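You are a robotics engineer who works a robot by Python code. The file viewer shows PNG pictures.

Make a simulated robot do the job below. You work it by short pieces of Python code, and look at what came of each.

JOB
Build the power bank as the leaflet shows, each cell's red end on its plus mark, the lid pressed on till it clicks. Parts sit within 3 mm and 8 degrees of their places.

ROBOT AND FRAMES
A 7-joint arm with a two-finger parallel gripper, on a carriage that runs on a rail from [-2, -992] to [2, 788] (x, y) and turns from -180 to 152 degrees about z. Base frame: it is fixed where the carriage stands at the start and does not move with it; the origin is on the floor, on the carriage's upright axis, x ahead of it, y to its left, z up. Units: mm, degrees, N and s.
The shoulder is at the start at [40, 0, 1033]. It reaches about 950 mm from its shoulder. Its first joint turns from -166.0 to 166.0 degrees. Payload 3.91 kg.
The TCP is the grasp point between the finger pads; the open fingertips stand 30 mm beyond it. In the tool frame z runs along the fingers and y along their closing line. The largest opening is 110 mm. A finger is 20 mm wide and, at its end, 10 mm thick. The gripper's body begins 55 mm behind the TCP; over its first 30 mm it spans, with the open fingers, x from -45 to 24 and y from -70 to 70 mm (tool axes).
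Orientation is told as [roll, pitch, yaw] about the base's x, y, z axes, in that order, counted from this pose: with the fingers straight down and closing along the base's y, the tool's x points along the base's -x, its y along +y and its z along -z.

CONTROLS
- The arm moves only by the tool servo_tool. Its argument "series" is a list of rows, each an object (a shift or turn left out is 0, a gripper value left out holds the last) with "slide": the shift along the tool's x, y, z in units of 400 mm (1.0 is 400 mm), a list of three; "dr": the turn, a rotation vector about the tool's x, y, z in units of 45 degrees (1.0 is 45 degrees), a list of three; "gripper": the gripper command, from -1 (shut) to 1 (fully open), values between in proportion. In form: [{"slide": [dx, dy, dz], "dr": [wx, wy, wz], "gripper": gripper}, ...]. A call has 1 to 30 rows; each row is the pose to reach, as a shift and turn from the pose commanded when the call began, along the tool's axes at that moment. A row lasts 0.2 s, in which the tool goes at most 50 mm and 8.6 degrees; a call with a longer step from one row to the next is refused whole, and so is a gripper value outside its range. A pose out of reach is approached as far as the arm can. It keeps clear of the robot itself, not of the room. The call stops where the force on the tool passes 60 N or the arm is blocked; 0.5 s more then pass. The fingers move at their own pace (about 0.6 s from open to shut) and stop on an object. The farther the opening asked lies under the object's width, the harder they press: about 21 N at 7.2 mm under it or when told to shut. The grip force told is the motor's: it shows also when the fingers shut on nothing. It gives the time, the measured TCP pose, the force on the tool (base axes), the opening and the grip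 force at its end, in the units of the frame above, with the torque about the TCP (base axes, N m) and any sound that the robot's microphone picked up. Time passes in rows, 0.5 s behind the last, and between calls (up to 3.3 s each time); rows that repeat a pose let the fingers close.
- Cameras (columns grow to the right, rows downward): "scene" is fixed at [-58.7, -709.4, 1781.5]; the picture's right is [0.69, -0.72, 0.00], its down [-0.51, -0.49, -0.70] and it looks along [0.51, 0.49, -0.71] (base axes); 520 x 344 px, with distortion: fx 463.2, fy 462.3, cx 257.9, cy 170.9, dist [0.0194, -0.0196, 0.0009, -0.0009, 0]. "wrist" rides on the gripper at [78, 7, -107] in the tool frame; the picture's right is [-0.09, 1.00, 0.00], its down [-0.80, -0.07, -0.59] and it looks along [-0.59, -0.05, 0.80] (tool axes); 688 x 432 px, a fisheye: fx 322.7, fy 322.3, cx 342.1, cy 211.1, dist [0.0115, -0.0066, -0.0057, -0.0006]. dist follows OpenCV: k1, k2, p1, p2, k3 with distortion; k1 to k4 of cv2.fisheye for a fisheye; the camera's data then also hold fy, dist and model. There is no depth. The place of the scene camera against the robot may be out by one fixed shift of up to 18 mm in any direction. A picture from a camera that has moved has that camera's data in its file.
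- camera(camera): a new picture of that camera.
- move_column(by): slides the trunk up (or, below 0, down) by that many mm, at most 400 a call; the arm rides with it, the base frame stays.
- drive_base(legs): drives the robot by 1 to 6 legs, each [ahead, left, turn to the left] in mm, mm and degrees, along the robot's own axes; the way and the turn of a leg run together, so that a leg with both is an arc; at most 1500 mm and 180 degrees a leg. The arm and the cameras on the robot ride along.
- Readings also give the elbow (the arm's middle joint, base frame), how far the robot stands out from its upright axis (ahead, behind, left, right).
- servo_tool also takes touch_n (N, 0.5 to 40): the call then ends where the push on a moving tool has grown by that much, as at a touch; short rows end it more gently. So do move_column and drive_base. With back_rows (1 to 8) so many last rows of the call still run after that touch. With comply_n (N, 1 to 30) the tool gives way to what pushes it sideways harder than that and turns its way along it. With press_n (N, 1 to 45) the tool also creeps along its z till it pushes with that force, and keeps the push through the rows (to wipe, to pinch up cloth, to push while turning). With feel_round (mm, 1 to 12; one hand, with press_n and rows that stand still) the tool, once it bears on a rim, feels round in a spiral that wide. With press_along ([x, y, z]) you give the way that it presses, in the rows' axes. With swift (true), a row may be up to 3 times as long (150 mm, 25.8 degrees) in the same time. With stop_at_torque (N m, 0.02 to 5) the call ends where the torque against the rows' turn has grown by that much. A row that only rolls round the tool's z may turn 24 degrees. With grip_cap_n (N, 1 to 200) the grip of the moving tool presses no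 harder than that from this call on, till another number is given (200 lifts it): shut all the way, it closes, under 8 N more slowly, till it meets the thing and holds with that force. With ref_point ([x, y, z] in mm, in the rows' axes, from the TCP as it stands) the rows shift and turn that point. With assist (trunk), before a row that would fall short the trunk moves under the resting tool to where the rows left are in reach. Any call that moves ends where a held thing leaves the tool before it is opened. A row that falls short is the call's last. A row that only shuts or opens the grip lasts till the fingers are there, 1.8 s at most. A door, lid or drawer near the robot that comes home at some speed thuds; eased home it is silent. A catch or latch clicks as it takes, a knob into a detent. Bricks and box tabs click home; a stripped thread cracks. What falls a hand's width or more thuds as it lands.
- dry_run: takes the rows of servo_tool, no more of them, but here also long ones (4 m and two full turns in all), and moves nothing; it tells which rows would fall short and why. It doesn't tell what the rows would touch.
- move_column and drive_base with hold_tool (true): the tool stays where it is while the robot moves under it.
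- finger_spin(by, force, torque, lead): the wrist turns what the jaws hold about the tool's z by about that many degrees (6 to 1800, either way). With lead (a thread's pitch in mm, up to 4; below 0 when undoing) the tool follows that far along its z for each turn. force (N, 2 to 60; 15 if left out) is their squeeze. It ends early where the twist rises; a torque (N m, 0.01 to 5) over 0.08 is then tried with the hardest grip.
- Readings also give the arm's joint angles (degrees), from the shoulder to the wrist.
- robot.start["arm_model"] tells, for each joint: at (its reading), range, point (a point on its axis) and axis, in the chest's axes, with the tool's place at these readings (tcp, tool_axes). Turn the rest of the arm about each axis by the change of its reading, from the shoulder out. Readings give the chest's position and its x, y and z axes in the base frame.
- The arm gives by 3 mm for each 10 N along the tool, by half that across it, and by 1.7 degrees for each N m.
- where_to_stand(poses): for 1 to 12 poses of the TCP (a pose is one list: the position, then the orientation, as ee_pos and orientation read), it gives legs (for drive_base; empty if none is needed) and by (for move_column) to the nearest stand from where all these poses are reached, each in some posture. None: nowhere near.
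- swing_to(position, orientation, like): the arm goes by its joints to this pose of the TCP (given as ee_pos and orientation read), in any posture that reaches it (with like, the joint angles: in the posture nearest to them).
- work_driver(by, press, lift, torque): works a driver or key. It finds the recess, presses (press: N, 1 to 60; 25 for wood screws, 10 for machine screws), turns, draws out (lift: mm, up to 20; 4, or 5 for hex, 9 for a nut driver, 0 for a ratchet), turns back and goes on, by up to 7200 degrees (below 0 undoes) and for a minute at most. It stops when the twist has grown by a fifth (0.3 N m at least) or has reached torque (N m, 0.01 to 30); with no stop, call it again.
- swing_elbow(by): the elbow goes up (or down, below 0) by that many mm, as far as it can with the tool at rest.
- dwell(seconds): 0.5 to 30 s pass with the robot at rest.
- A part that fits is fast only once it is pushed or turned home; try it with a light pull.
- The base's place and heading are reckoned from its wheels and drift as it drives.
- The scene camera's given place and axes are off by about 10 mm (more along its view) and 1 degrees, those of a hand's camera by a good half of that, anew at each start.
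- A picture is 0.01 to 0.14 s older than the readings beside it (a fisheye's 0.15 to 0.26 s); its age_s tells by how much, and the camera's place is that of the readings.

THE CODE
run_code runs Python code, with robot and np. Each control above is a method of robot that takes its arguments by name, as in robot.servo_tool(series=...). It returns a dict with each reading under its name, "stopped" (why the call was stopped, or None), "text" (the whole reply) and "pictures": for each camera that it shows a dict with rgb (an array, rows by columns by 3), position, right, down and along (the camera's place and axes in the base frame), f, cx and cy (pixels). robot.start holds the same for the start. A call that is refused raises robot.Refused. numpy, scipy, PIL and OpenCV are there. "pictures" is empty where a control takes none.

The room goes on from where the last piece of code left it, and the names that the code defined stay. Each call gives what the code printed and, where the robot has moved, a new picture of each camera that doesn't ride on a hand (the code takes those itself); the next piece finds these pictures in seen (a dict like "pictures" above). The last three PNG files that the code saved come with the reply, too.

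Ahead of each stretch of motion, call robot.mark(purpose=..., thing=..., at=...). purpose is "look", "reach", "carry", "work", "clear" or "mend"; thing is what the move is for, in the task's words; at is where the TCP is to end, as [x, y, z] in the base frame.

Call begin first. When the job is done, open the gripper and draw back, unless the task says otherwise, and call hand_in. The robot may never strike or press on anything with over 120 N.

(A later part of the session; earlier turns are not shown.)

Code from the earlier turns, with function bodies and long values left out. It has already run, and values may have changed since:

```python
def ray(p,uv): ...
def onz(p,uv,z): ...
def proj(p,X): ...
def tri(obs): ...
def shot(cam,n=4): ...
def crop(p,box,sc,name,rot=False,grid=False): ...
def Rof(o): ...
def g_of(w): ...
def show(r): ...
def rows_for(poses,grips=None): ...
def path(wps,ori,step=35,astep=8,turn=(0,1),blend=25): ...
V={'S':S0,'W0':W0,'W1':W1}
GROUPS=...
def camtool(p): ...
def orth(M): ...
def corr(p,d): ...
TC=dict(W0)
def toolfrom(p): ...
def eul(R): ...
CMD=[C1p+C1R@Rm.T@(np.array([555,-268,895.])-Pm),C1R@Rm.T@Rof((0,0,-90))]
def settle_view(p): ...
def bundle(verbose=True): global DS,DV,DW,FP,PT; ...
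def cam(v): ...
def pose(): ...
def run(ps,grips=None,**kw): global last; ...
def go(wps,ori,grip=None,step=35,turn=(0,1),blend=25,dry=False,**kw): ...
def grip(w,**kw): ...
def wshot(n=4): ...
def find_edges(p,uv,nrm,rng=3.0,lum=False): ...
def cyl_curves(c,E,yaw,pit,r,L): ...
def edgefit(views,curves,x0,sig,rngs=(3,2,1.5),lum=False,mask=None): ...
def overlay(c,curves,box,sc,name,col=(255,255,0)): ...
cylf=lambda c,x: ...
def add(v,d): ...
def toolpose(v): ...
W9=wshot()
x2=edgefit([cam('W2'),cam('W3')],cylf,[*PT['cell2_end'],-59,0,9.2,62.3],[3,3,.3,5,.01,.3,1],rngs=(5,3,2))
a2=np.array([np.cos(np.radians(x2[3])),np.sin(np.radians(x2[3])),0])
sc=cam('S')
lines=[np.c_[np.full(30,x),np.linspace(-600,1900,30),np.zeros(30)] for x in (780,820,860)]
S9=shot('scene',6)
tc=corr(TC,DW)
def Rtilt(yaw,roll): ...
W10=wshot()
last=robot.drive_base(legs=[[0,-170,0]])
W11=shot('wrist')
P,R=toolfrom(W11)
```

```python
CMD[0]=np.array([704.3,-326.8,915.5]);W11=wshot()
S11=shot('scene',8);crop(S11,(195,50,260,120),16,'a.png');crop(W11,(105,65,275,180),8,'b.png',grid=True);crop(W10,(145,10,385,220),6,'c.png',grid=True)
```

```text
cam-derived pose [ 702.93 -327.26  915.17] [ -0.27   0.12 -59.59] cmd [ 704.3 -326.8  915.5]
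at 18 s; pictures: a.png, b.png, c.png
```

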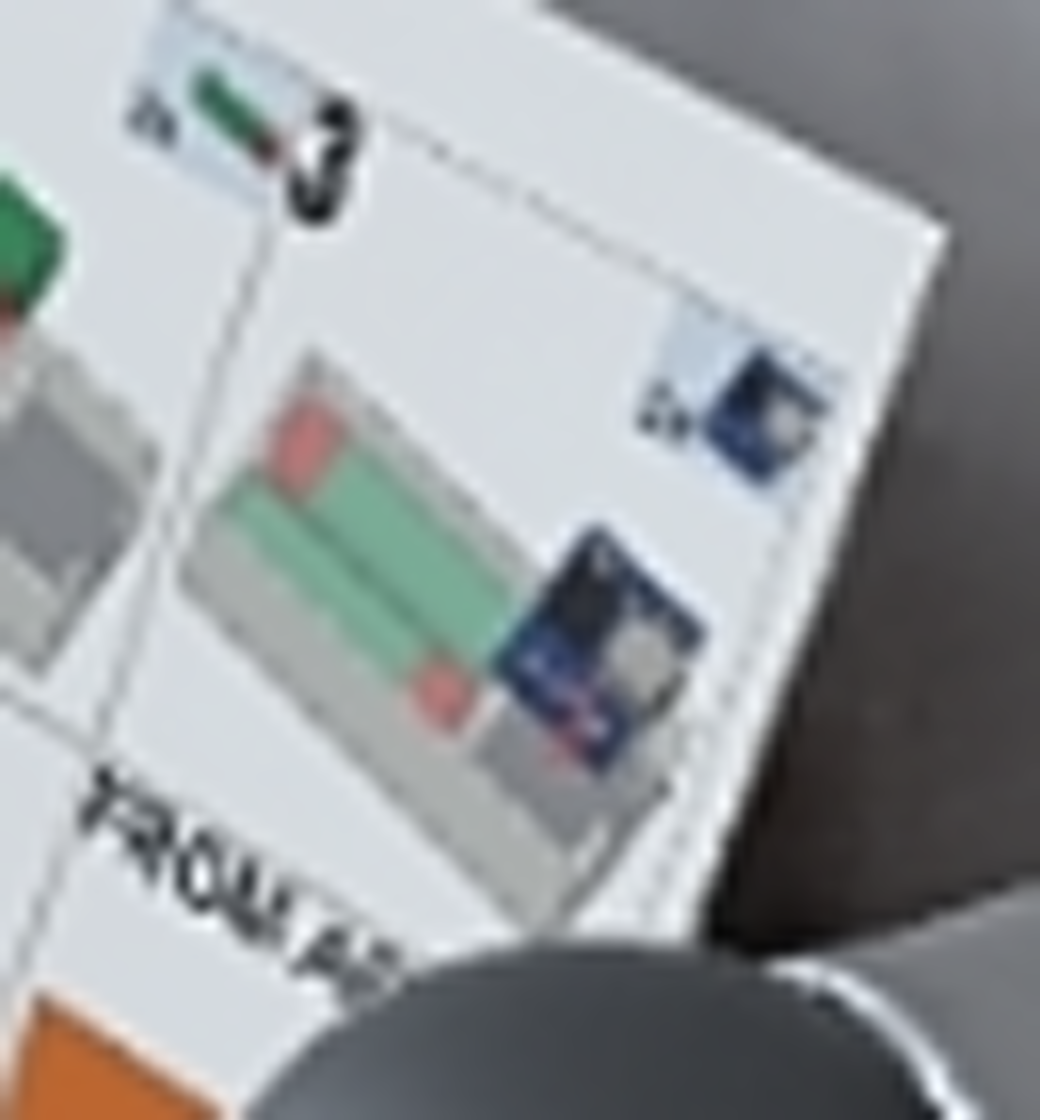

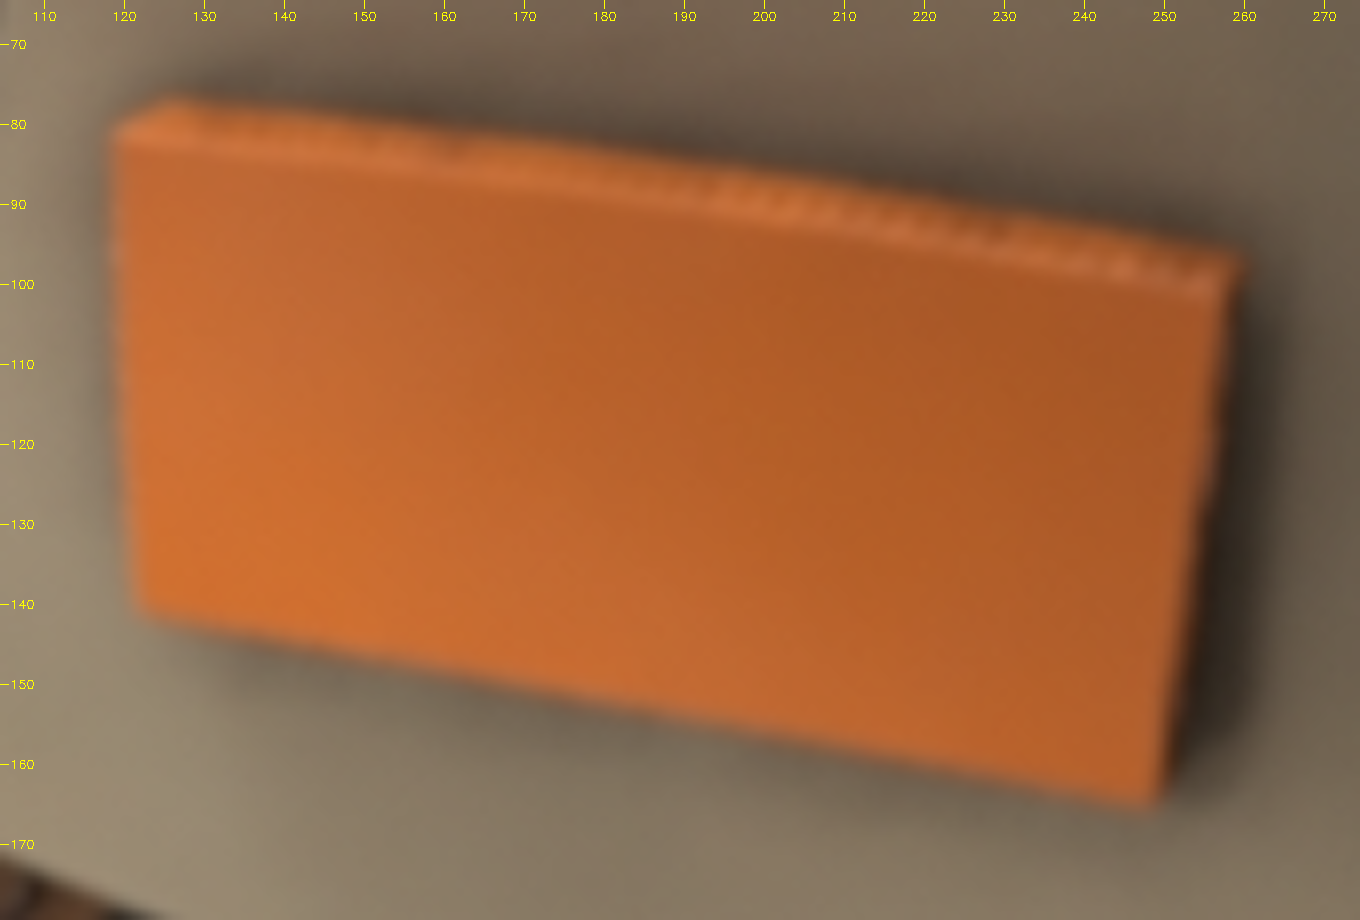

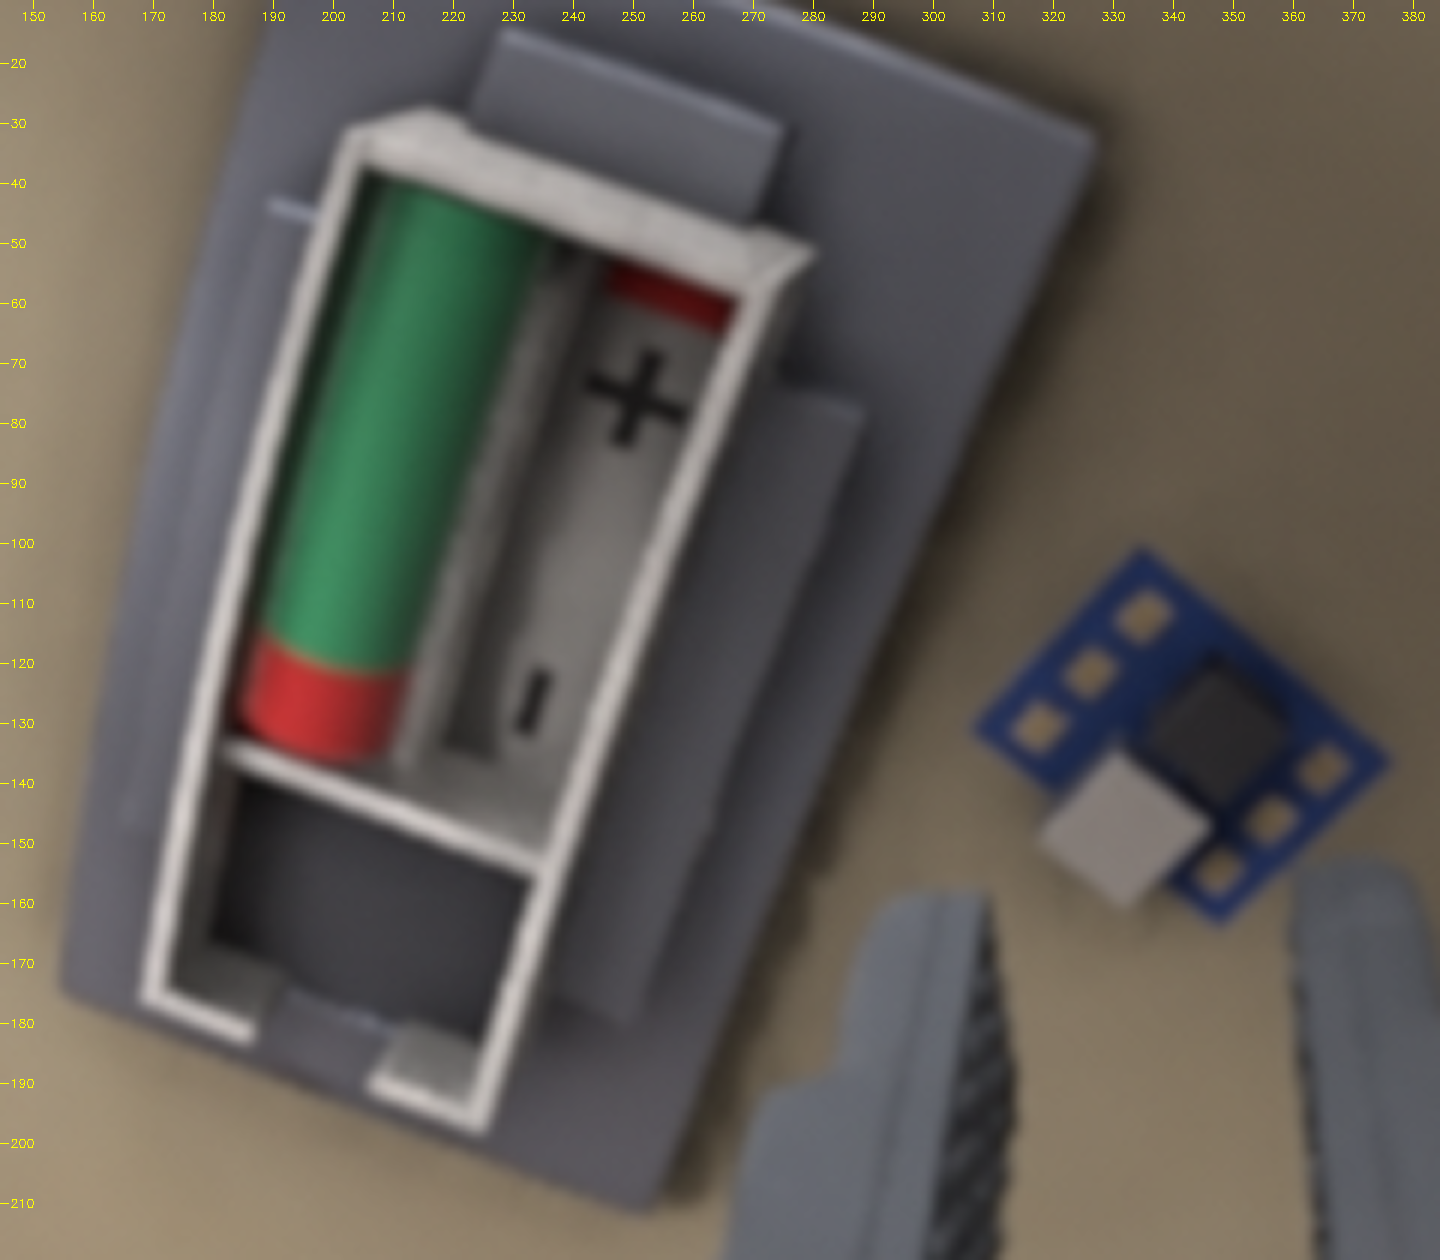

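```python
V['W10']=W10;V['W11']=W11
add('W10',{'c_np':(203.6,34),'c_fp':(271.5,57.3),'c_nm':(170,175.4),'c_fm':(224,196.7),'p_fp':(328,32.3),'p_nm':(153.7,175),'plus_f':(250.6,76),'minus_f':(233.4,126.8),
'b_np':(335,100.5),'b_nm':(306,131),'b_fm':(347.7,164.3),'b_fp':(376.8,136.5),'b_pad1':(335,112),'b_pad2':(326.2,121.7),'b_pad3':(317.6,130.9),'b_pad4':(365,137.7),
'usb1':(331,134.3),'usb2':(317,149.5),'usb3':(331.7,161.4),'usb4':(346.8,147.2),'fence_p1':(228.2,14.2),'fence_p2':(275.4,31),'fence_np':(188.8,43),'notch_f':(206,190.2)})
add('W11',{'l_a':(118,81),'l_d':(257.8,100.3),'l_c':(249.3,166),'l_b':(121.3,141.5)})
add('W0',{'l_b':(132,149),'l_c':(165.8,205.5)});add('S',{'l_b':(337.5,251.5),'l_c':(356.7,221.4)})
GROUPS[3]+=['l_b','l_c'];GROUPS.append(['usb1','usb2','usb3','usb4'])
bundle()
c=cam('W11');e=onz(c,[(352.5,96.5),(357,182)],827.8);print(e)
x2=edgefit([c],cylf,[*e[0],np.degrees(np.arctan2(*(e[1]-e[0])[[1,0]])),0,9.2,62.3],[3,3,.01,3,.01,.3,.5],mask=lambda c,U:~((U[:,0]>357)&(U[:,1]>148)))
a2=np.array([np.cos(np.radians(x2[3])),np.sin(np.radians(x2[3])),0]);print(x2[:3]+32*a2,toolpose('W11')[0],CMD[0])
x1=edgefit([cam('W10'),corr(W9,DW)],lambda c,x:[cylf(c,x)[i] for i in(0,1,3)],[616,-125.5,839.5,-90,0,9.2,62.3],[3,3,3,3,3,.1,.1],mask=lambda c,U:(U[:,0]<300)|(U[:,1]>118))
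overlay(c,cylf(c,x2),(300,80,400,200),6,'b.png')
```

```text
rms 0.7222173185914333 DW [ 2.46  2.2  -6.44  0.26  0.12  0.1 ] +- [0.36 0.35 0.86 0.11 0.12 0.1 ] DS [ 6.59 -7.87  2.76 -0.83 -0.26 -0.11] finger [ 9.57 30.01  0.35]
W0 [ 0.11  0.07 -0.05 -0.01  0.04 -0.09]
W1 [ 0.56 -0.33 -0.33  0.01  0.05 -0.02]
W2 [ 0.13 -0.08  0.31  0.02  0.    0.01]
W3 [-0.07 -0.23 -0.26  0.01  0.03 -0.05]
W6 [-0.07 -0.03  0.53 -0.03 -0.11 -0.  ]
W4 [-0.22  1.02  0.36 -0.03 -0.04  0.24]
W10 [-0.26  0.08 -0.76  0.03  0.01  0.02]
W11 [ 0.06 -0.05  0.13 -0.    0.01  0.03]
c_np [ 605.55 -123.1   848.35] [0.37 0.49 0.99]
c_fp [ 648.45 -123.05  848.37] [0.39 0.51 0.99]
c_fm [ 648.14 -225.58  848.38] [0.38 0.55 0.98]
c_nm [ 605.2  -225.45  848.39] [0.3  0.53 0.98]
p_np [582.99 -99.09 825.46] [0.41 0.5  1.05]
p_nm [ 582.32 -248.23  825.53] [0.31 0.58 1.05]
p_fp [671.6  -99.75 825.51] [0.46 0.53 1.05]
plus_f [ 637.78 -143.3   829.89] [0.37 0.5  1.02]
minus_f [ 637.69 -181.09  829.89] [0.37 0.53 1.02]
b_np [ 694.06 -139.59  819.9 ] [0.49 0.57 1.12]
b_nm [ 685.15 -168.36  819.88] [0.46 0.57 1.11]
b_fm [ 723.34 -180.22  819.95] [0.54 0.64 1.12]
b_fp [ 732.   -150.96  819.97] [0.58 0.61 1.12]
b_pad1 [ 698.14 -147.54  819.96] [0.49 0.57 1.12]
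b_pad2 [ 695.63 -156.21  819.97] [0.48 0.57 1.12]
b_pad3 [ 693.06 -164.92  819.97] [0.48 0.58 1.12]
b_pad4 [ 725.13 -155.61  819.97] [0.56 0.6  1.12]
l_a [ 540.12 -349.09  828.3 ] [0.45 0.78 1.12]
l_d [ 647.58 -328.34  828.32] [0.45 0.73 1.12]
cell1_end [ 557.61 -236.43  828.08] [0.38 0.66 1.49]
p_fm [ 671.39 -248.93  825.42] [0.5  0.62 1.05]
fence_nm [ 591.86 -213.64  836.11] [0.37 0.56 1.34]
cell2_end [ 701.99 -301.2   828.03] [1.05 0.98 1.49]
usb1 [ 701.01 -160.41  827.65] [0.51 0.62 1.2 ]
usb2 [ 697.02 -175.06  827.65] [0.49 0.64 1.2 ]
usb3 [ 710.41 -179.26  827.67] [0.54 0.66 1.2 ]
usb4 [ 714.9  -164.64  827.65] [0.55 0.63 1.2 ]
fence_p1 [ 611.25 -109.87  832.97] [0.39 0.51 1.22]
fence_p2 [ 642.51 -109.87  833.75] [0.43 0.53 1.39]
fence_np [ 592.39 -134.4   833.74] [0.38 0.54 1.21]
div_f [ 647.3  -191.69  844.73] [0.6  0.53 1.21]
notch_f [ 634.37 -225.45  848.66] [0.37 0.57 1.04]
notch_fb [ 633.86 -225.18  837.1 ] [0.64 0.63 1.43]
floor_fm [ 646.75 -223.9   835.78] [0.72 0.63 1.42]
l_c [ 657.5  -377.28  828.33] [0.55 0.87 1.13]
l_b [ 549.68 -398.16  828.31] [0.6  0.91 1.12]
[[ 702.68 -301.17  827.8 ]
 [ 733.83 -357.09  827.8 ]]
edgefit n 58 med 0.11304296363343952 [ 701.9  -301.1   827.8   -59.34   -0.      9.23   62.48]
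[ 718.22 -328.62  827.8 ] [ 704.05 -326.34  915.79] [ 704.3 -326.8  915.5]
edgefit n 103 med 0.13704923752281548 [ 616.7  -125.21  840.69  -89.92    1.1     8.91   62.3 ]
at 18 s; pictures: b.png
```

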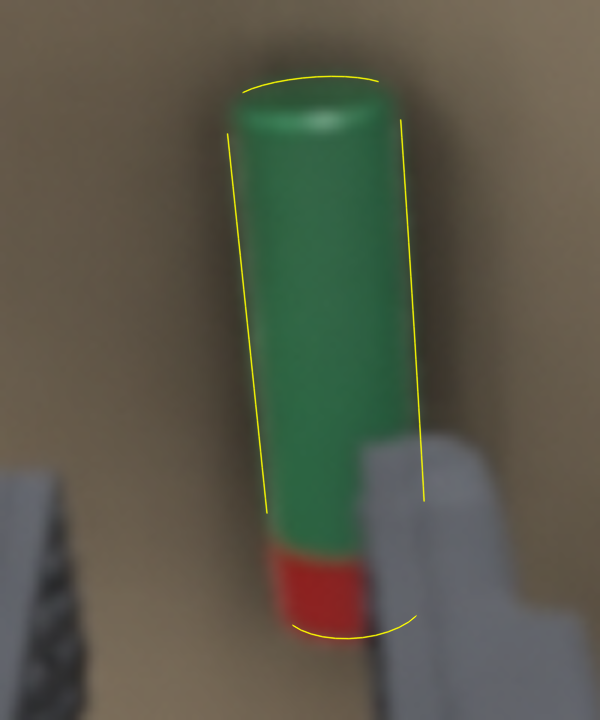

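```python
go([(718.8,-329,890),(718.8,-329,856)],(0,0,-59.3),grip=42,step=18,blend=12)
W12=wshot();c=corr(W12,DW)
x3=edgefit([c],cylf,x2,[3,3,.01,3,.01,.3,3],rngs=(5,3,2));print('in tool',W12['R'].T@(x3[:3]-W12['P']))
overlay(c,cylf(c,x3),(250,70,420,250),5,'b.png')
```

```text
{'stopped': None, 'time_s': 19.0, 'ee_pos': [717.7, -327.5, 857.4], 'orientation': [-0.2, 0.2, -59.7], 'contact_force': [-1.3, -0.3, 0.1], 'ft_torque': [-0.02, -0.04, 0.03], 'grip_width': 41.6, 'grasp_force': 0.2, 'joint angles': [9.2, 62.4, -8.7, 52.5, 8.4, 65.8, 43.0]}
  > joints allow a turn about the tool's z of: [140.0, -240.0]
cam-derived pose [ 717.56 -328.79  858.02] [ -0.29   0.08 -59.64] cmd [ 718.8 -329.   856. ]
edgefit n 65 med 0.11517476865248043 [ 702.22 -301.93  827.8   -59.43   -0.      9.28   62.67]
in tool [30.88 -0.22 29.14]
at 20 s; pictures: scene, b.png
```

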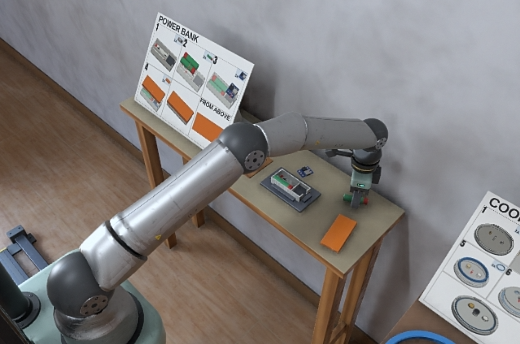

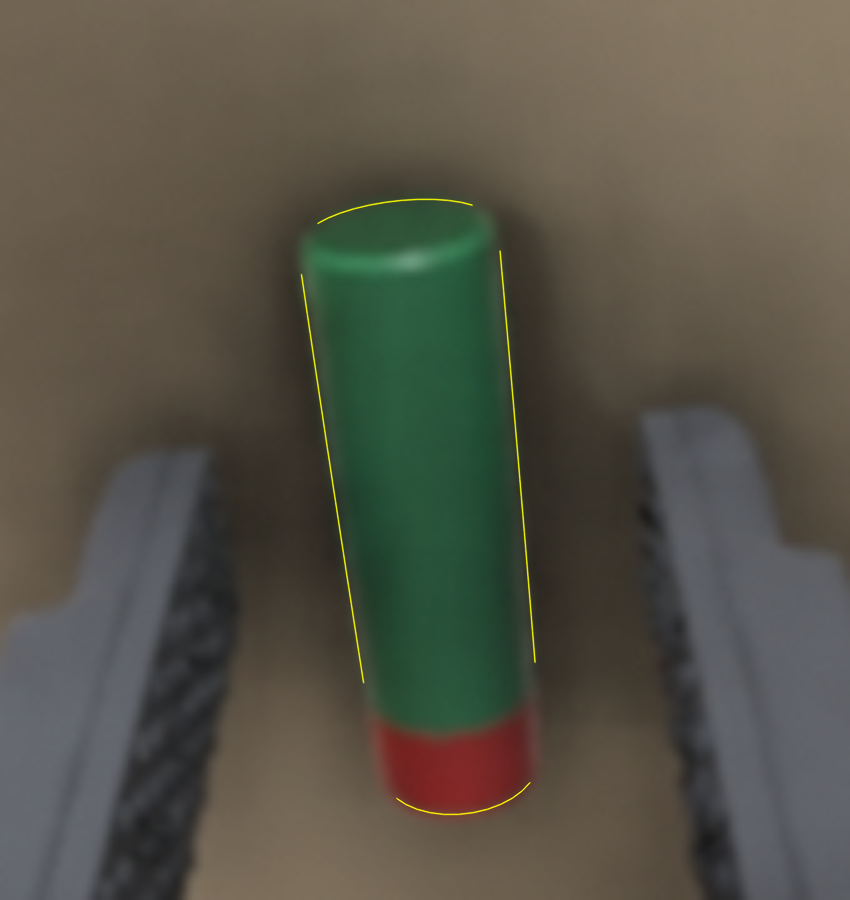

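```python
P,R=pose();P[2]-=1.3
run([(P,R),(P,R)],[42,0])
if 15<last['grip_width']<19.5 and last['grasp_force']>15:
    W13=wshot()
    robot.mark(purpose='carry',thing='second cell',at=[638,-158,880])
    go([(718.8,-329,910),(638,-158.5,915),(638,-158.5,895)],(0,0,89.8),step=30,turn=(.13,.9),blend=25)
    W14=wshot();crop(W14,(230,40,420,270),5,'a.png',grid=True);crop(W14,(0,0,688,432),2,'b.png')
```

```text
{'stopped': None, 'time_s': 20.3, 'ee_pos': [717.5, -328.7, 855.0], 'orientation': [-0.2, 0.2, -59.7], 'contact_force': [0.4, 0.4, 0.3], 'ft_torque': [0.0, -0.03, 0.01], 'grip_width': 16.9, 'grasp_force': 21.5, 'joint angles': [9.3, 62.5, -8.7, 52.4, 8.4, 65.8, 42.9]}
  > joints allow a turn about the tool's z of: [140.0, -240.0]
cam-derived pose [ 719.04 -329.3   853.82] [ -0.15   0.08 -59.53] cmd [ 718.8 -329.   854.7]
{'stopped': None, 'time_s': 25.8, 'ee_pos': [637.6, -157.6, 896.1], 'orientation': [0.5, 0.0, 89.5], 'contact_force': [0.6, 0.2, -0.6], 'ft_torque': [-0.01, 0.04, 0.0], 'grip_width': 16.9, 'grasp_force': 20.9, 'joint angles': [13.1, 45.3, 22.4, 83.2, -19.1, 55.7, -75.2]}
  > joints allow a turn about the tool's z of: [290.0, -120.0]
cam-derived pose [ 638.07 -158.31  896.04] [ 0.5   0.08 89.41] cmd [ 638.  -158.5  895. ]
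at 26 s; pictures: scene, a.png, b.png
```

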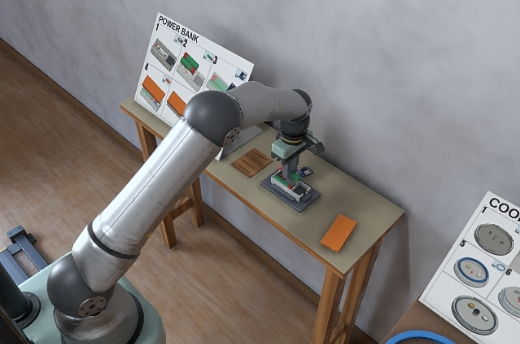

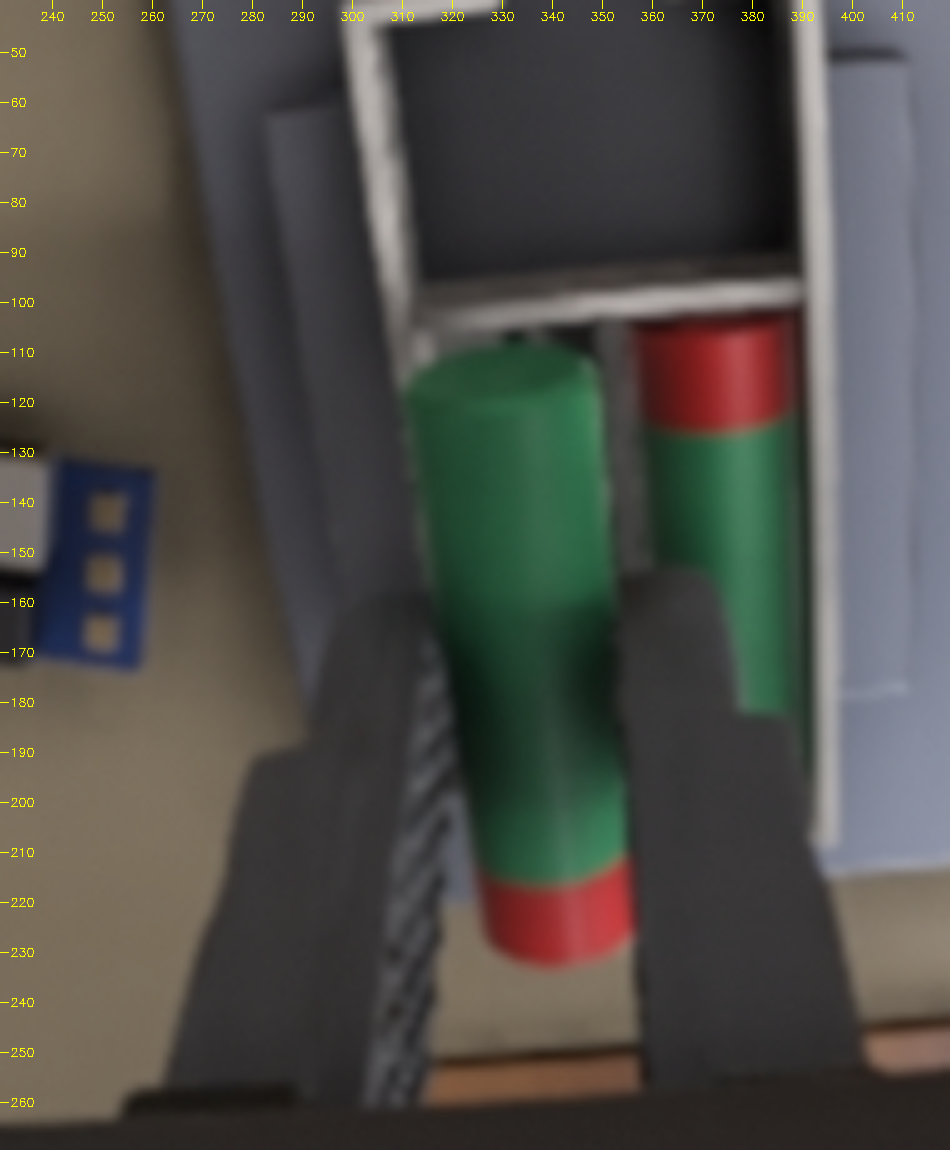

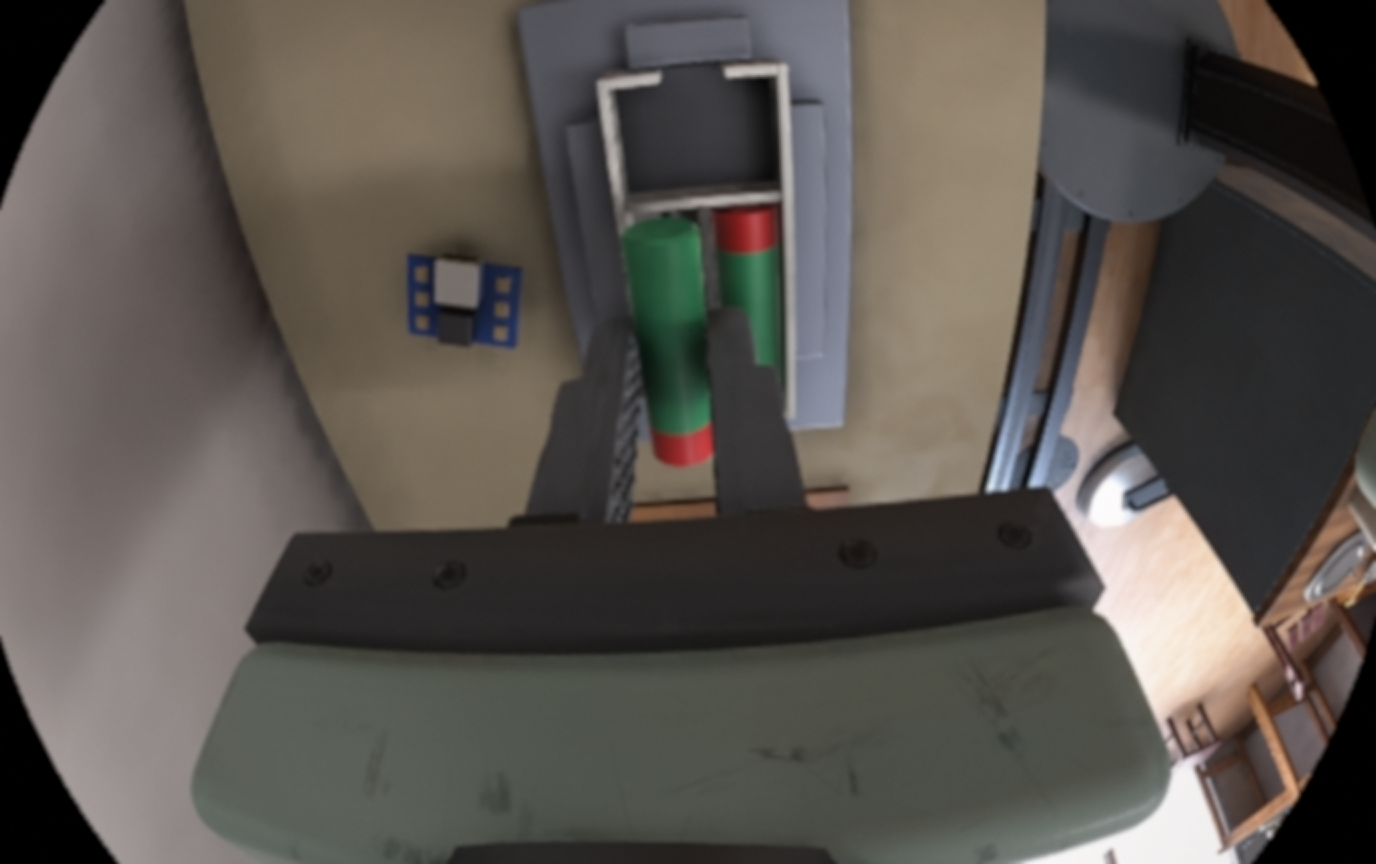

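```python
crop(W14,(250,0,430,130),8,'a.png',grid=True);crop(W14,(195,118,270,182),14,'b.png',grid=True);crop(W14,(370,160,440,230),10,'c.png',grid=True)
```

```text
at 26 s; pictures: a.png, b.png, c.png
```

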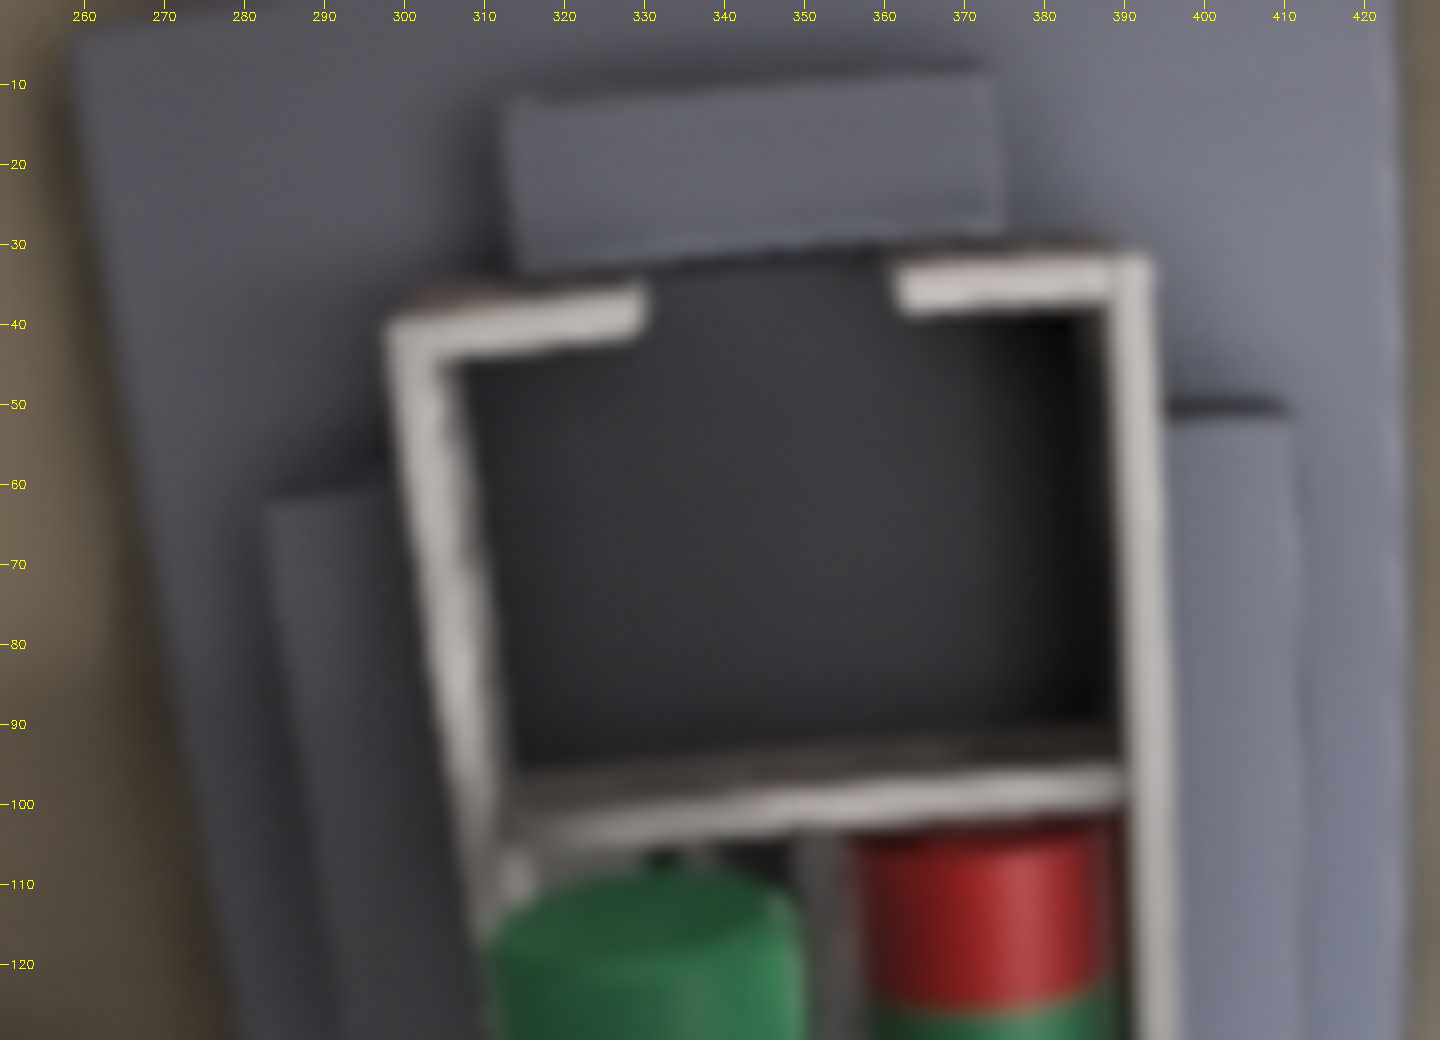

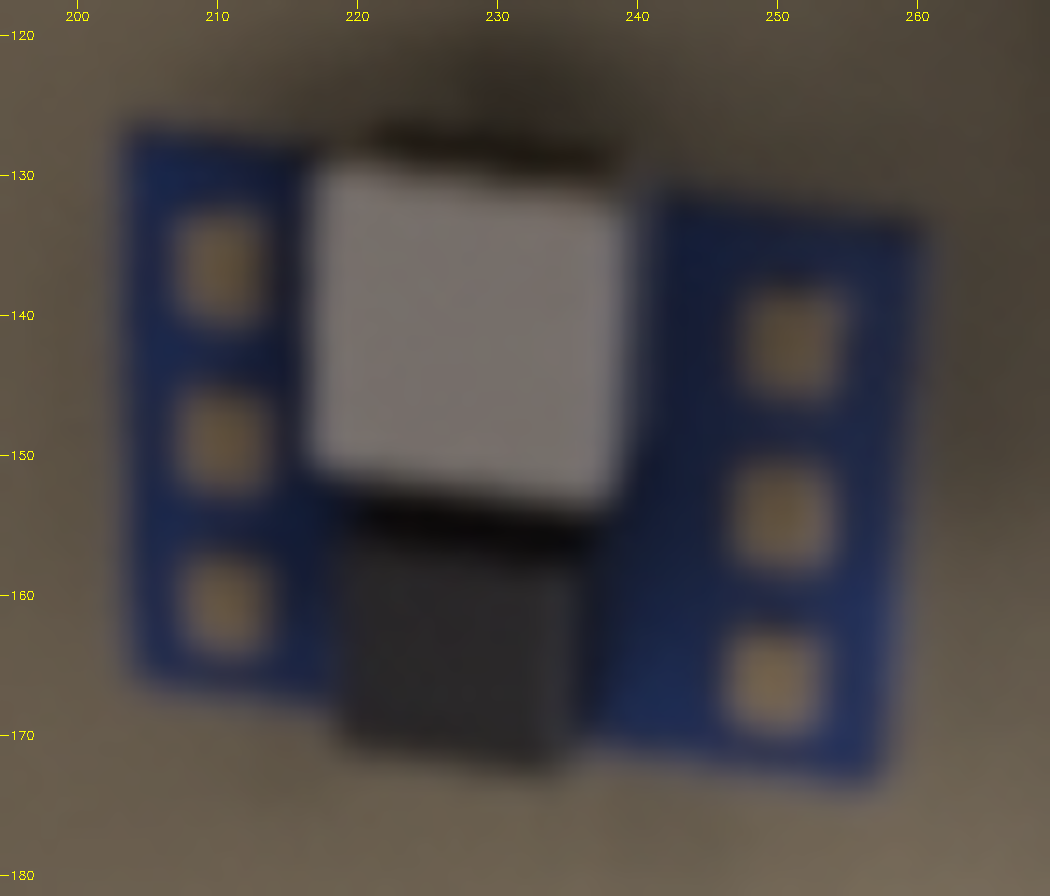

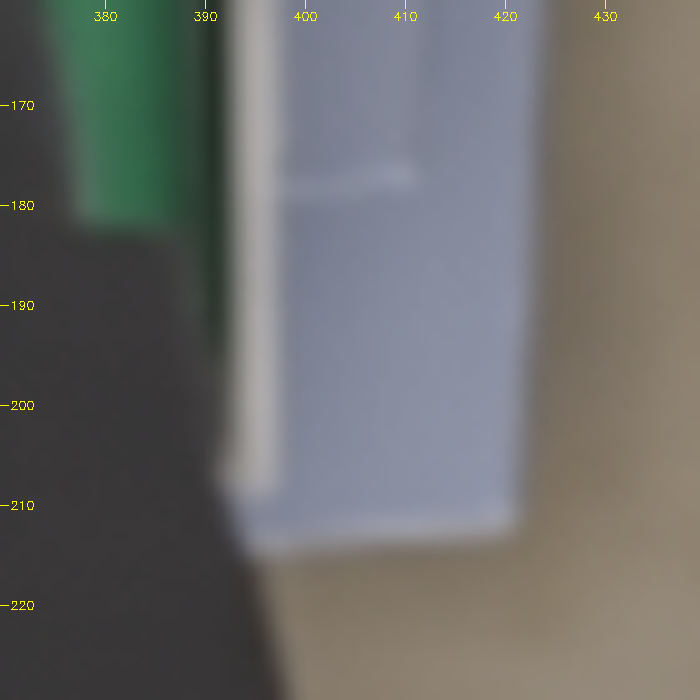

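```python
V['W14']=W14
add('W14',{'c_fm':(300.8,42),'c_nm':(390.8,34.2),'c_np':(394.9,207),'p_fm':(258.5,4.8),'p_np':(421.5,212.8),'fence_nm':(411.3,51.7),'fence_np':(411.3,177.8),'notch_f':(330,38.3),'div_f':(312.3,103.7),
'b_fm':(203,126.2),'b_nm':(261,133.2),'b_np':(257.7,174.3),'b_fp':(203.6,166.7),'b_pad3':(251,142),'b_pad2':(250.3,154.4),'b_pad1':(249.8,166.2),'b_pad4':(210.6,160.8),
'usb3':(216.8,128.8),'usb2':(239.3,131.7),'usb1':(238.3,154.2),'usb4':(216.3,151.3)})
bundle()
c=cam('W14');P,R=toolpose('W14');print('tool',P,eul(R),'cmd',CMD[0])
print('divider inner face',onz(c,[(325,105.3),(350,103),(385,100.7)],PT['div_f'][2]),'outer',onz(c,[(350,97.8),(385,95.4)],PT['div_f'][2]))
for zt in (26.5,27.5,28.5): print(zt,onz(c,[(329.6,115.3)],P[2]-zt),onz(c,[(340,233)],P[2]-zt+9))
print('wall',onz(c,[(303.8,47),(388,40),(392.6,190),(312,44),(380,37.7),(330,38.3),(361.5,35)],PT['c_fm'][2]))
```

```text
rms 0.77133780183365 DW [ 2.03  2.33 -8.02  0.25  0.26  0.1 ] +- [0.29 0.34 0.62 0.1  0.1  0.09] DS [ 6.7  -9.32  2.87 -0.82 -0.3  -0.11] finger [ 9.66 30.01  0.68]
W0 [ 0.17  0.23  0.03 -0.04  0.06 -0.1 ]
W1 [ 0.43 -0.44 -0.2   0.02  0.03 -0.  ]
W2 [ 0.06 -0.27  0.45  0.03 -0.01 -0.  ]
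W3 [-0.07 -0.36 -0.16  0.02  0.03 -0.06]
W6 [-0.37  0.07  0.35 -0.03 -0.15 -0.01]
W4 [-0.21  0.82  0.34 -0.03 -0.04  0.32]
W10 [-0.26  0.07 -1.26  0.02 -0.    0.04]
W11 [ 0.21 -0.23  0.04  0.02  0.01  0.05]
W14 [-0.26 -0.27 -0.59  0.04  0.02 -0.03]
c_np [ 605.19 -122.18  850.19] [0.32 0.35 0.69]
c_fp [ 648.02 -122.09  850.22] [0.35 0.37 0.7 ]
c_fm [ 647.78 -224.41  850.22] [0.31 0.35 0.69]
c_nm [ 604.85 -224.28  850.27] [0.26 0.34 0.69]
p_np [582.58 -98.29 827.49] [0.37 0.38 0.77]
p_nm [ 582.19 -247.    827.57] [0.28 0.4  0.77]
p_fp [671.12 -98.78 827.55] [0.4  0.41 0.78]
plus_f [ 637.42 -142.34  831.71] [0.33 0.35 0.75]
minus_f [ 637.36 -180.05  831.71] [0.33 0.36 0.75]
b_np [ 693.74 -138.71  821.75] [0.41 0.41 0.77]
b_nm [ 684.87 -167.5   821.69] [0.38 0.39 0.77]
b_fm [ 722.94 -179.28  821.81] [0.45 0.44 0.77]
b_fp [ 731.64 -150.01  821.83] [0.48 0.43 0.77]
b_pad1 [ 697.72 -146.37  821.93] [0.4  0.4  0.77]
b_pad2 [ 695.22 -155.03  821.94] [0.4  0.4  0.77]
b_pad3 [ 692.66 -163.73  821.93] [0.39 0.39 0.77]
b_pad4 [ 724.72 -154.42  821.93] [0.46 0.43 0.77]
l_a [ 540.24 -347.95  829.79] [0.44 0.68 0.94]
l_d [ 647.49 -327.2   829.83] [0.44 0.6  0.95]
cell1_end [ 557.53 -235.43  829.64] [0.36 0.54 1.33]
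p_fm [ 670.74 -247.47  827.52] [0.4  0.42 0.77]
fence_nm [ 591.98 -212.9   836.59] [0.27 0.34 0.81]
cell2_end [ 701.86 -299.98  829.59] [1.03 0.87 1.34]
usb1 [ 700.63 -159.36  829.36] [0.4  0.4  0.75]
usb2 [ 696.54 -174.15  829.31] [0.41 0.4  0.75]
usb3 [ 710.19 -178.42  829.32] [0.43 0.41 0.75]
usb4 [ 714.67 -163.62  829.36] [0.44 0.41 0.75]
fence_p1 [ 610.88 -108.96  834.83] [0.35 0.39 1.  ]
fence_p2 [ 642.09 -108.93  835.62] [0.38 0.41 1.19]
fence_np [ 592.15 -133.46  835.59] [0.33 0.36 0.78]
div_f [ 646.92 -190.66  846.44] [0.34 0.33 0.74]
notch_f [ 633.93 -224.34  850.44] [0.3  0.35 0.73]
notch_fb [ 633.57 -224.07  838.82] [0.61 0.47 1.23]
floor_fm [ 646.38 -222.76  837.61] [0.69 0.46 1.22]
l_c [ 657.41 -376.06  829.83] [0.56 0.76 0.95]
l_b [ 549.87 -396.92  829.8 ] [0.58 0.79 0.95]
tool [ 638.01 -158.8   895.85] [ 0.51  0.11 89.45] cmd [ 638.  -158.5  895. ]
divider inner face [[ 640.4  -189.04  846.44]
 [ 627.28 -188.96  846.44]
 [ 608.88 -188.71  846.44]] outer [[ 627.03 -191.82  846.44]
 [ 608.75 -191.65  846.44]]
26.5 [[ 637.27 -190.99  869.35]] [[ 638.83 -128.72  878.35]]
27.5 [[ 637.33 -190.65  868.35]] [[ 638.9  -127.88  877.35]]
28.5 [[ 637.39 -190.31  867.35]] [[ 638.98 -127.05  876.35]]
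wall [[ 646.77 -221.61  850.22]
 [ 606.24 -221.33  850.22]
 [ 606.57 -134.86  850.22]
 [ 642.66 -222.58  850.22]
 [ 610.03 -222.69  850.22]
 [ 633.81 -224.39  850.22]
 [ 618.77 -224.63  850.22]]
at 26 s; pictures: none, as the robot has not moved
```

```python
go([(636.8,-156.2,889),(636.8,-156.2,880)],(-0.3,0,90.3),step=2.3,blend=2,turn=(0,.4),touch_n=2.5)
W15=wshot();crop(W15,(270,35,420,245),5,'a.png',grid=True);crop(W15,(290,85,400,140),11,'b.png',grid=True)
```

```text
{'stopped': None, 'time_s': 28.2, 'ee_pos': [637.0, -155.3, 880.7], 'orientation': [-0.2, 0.1, 90.0], 'contact_force': [-0.7, 0.2, -0.3], 'ft_torque': [0.01, 0.01, 0.01], 'grip_width': 16.9, 'grasp_force': 21.2, 'joint angles': [12.7, 46.0, 22.0, 84.6, -19.8, 53.1, -74.8]}
  > joints allow a turn about the tool's z of: [300.0, -120.0]
cam-derived pose [ 635.76 -154.66  879.8 ] [-0.3   0.03 90.  ] cmd [ 636.8 -156.2  880. ]
at 29 s; pictures: scene, a.png, b.png
```

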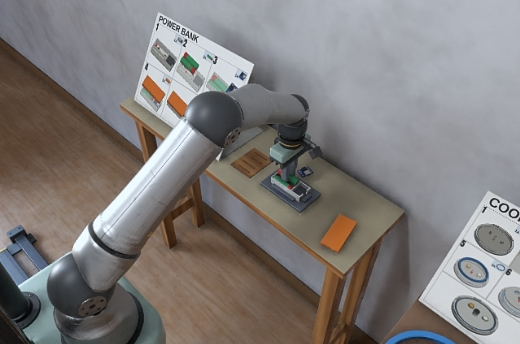

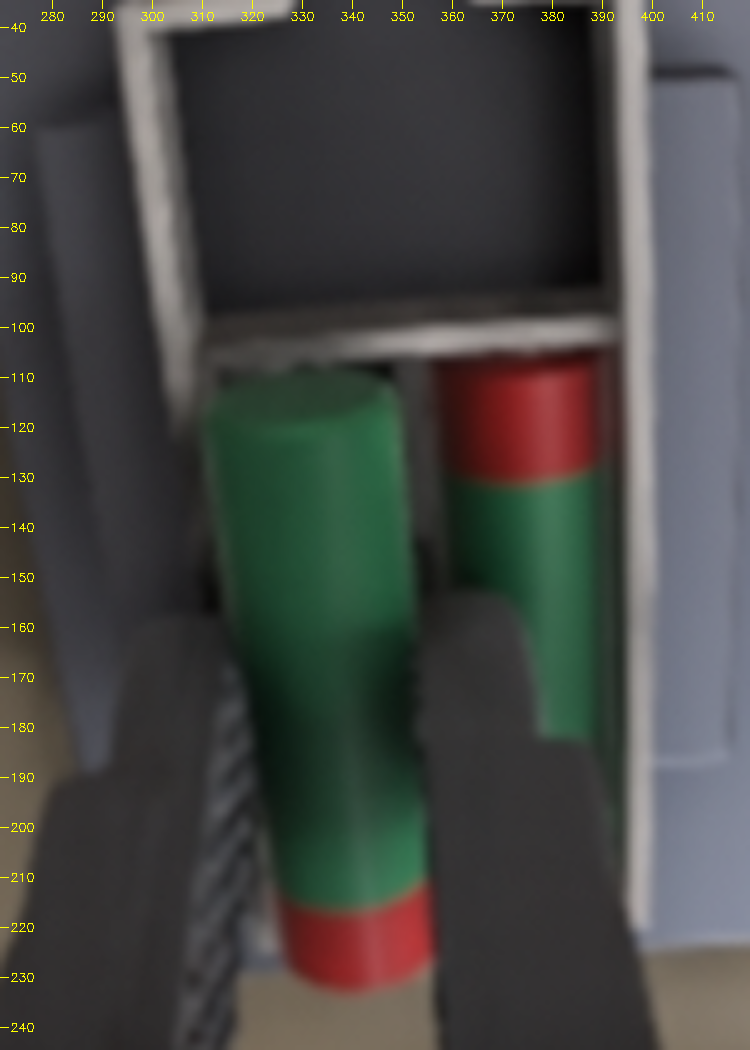

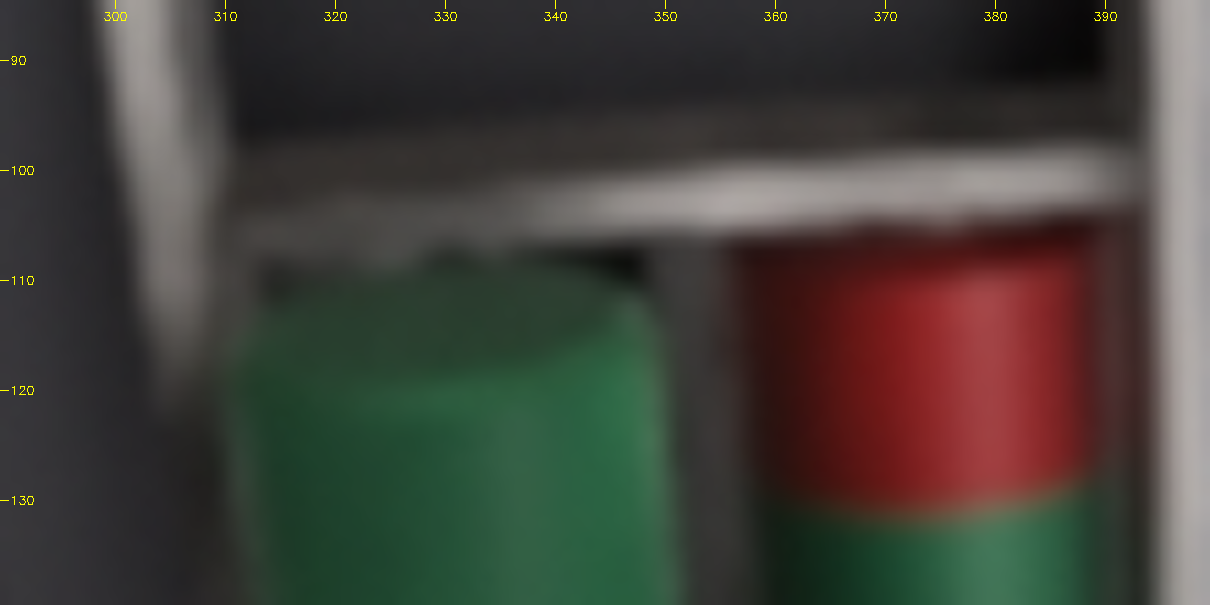

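```python
c=corr(W15,DW)
print(onz(c,[(335,107),(350,106)],PT['div_f'][2]),onz(c,[(329.6,115.3)],W15['P'][2]-27.5))
P,R=pose();P+=[0,-0.5,-1.0]
run([(P,R)])
if abs(last['contact_force'][2])<2.5:
    robot.mark(purpose='clear',thing='second cell',at=[637,-157,880])
    grip(24)
W16=wshot();crop(W16,(270,35,420,245),5,'a.png',grid=True)
```

```text
[[ 634.13 -189.23  846.44]
 [ 627.01 -189.12  846.44]] [[ 636.68 -187.41  852.7 ]]
{'stopped': None, 'time_s': 29.4, 'ee_pos': [637.2, -156.6, 879.6], 'orientation': [-0.2, 0.1, 90.0], 'contact_force': [0.3, 0.3, 0.5], 'ft_torque': [0.0, -0.01, 0.01], 'grip_width': 16.9, 'grasp_force': 21.2, 'joint angles': [12.8, 46.0, 22.0, 84.6, -19.7, 53.0, -74.9]}
  > joints allow a turn about the tool's z of: [300.0, -120.0]
{'stopped': None, 'time_s': 30.8, 'ee_pos': [637.2, -156.7, 879.6], 'orientation': [-0.2, 0.1, 90.0], 'contact_force': [0.1, -0.3, -0.4], 'ft_torque': [0.01, -0.02, -0.02], 'grip_width': 23.8, 'grasp_force': 0.1, 'joint angles': [12.9, 46.0, 22.0, 84.6, -19.8, 53.0, -74.9]}
  > mean force: [0.11, 0.35, 0.2]
  > joints allow a turn about the tool's z of: [300.0, -120.0]
cam-derived pose [ 637.14 -157.54  878.9 ] [-0.24  0.02 90.  ] cmd [ 636.8 -156.7  879. ]
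at 31 s; pictures: scene, a.png
```

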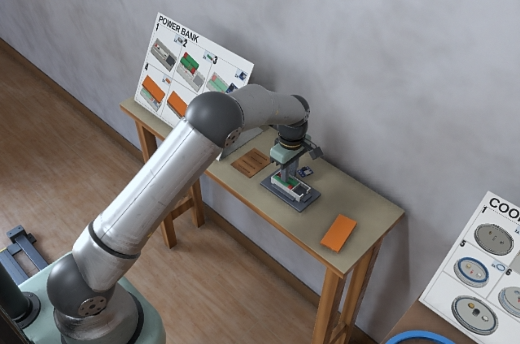

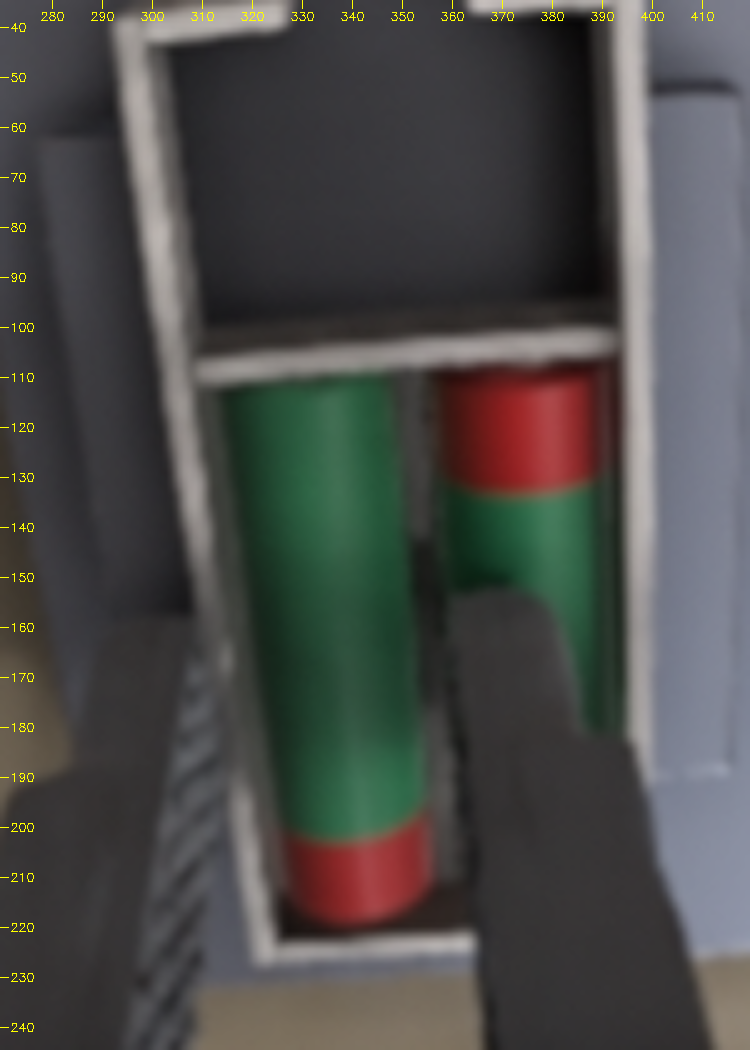

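```python
robot.mark(purpose='reach',thing='board',at=[708,-162,853])
go([(636.8,-156.7,898),(707.8,-162,898),(707.8,-162,868)],(0,0,73.5),step=25,turn=(.2,.8),blend=16,grip=30)
W17=wshot();crop(W17,(270,90,410,210),8,'a.png',grid=True);crop(W17,(0,0,688,432),2,'b.png')
```

```text
{'stopped': None, 'time_s': 32.2, 'ee_pos': [707.4, -161.7, 867.1], 'orientation': [0.4, 0.3, 73.4], 'contact_force': [-0.7, -0.7, 0.0], 'ft_torque': [-0.03, -0.03, 0.02], 'grip_width': 29.5, 'grasp_force': 0.0, 'joint angles': [8.0, 57.2, 17.7, 63.1, -16.9, 62.5, -63.5]}
  > joints allow a turn about the tool's z of: [270.0, -120.0]
cam-derived pose [ 706.79 -161.84  867.14] [ 0.4   0.31 73.41] cmd [ 707.8 -162.   868. ]
at 32 s; pictures: scene, a.png, b.png
```

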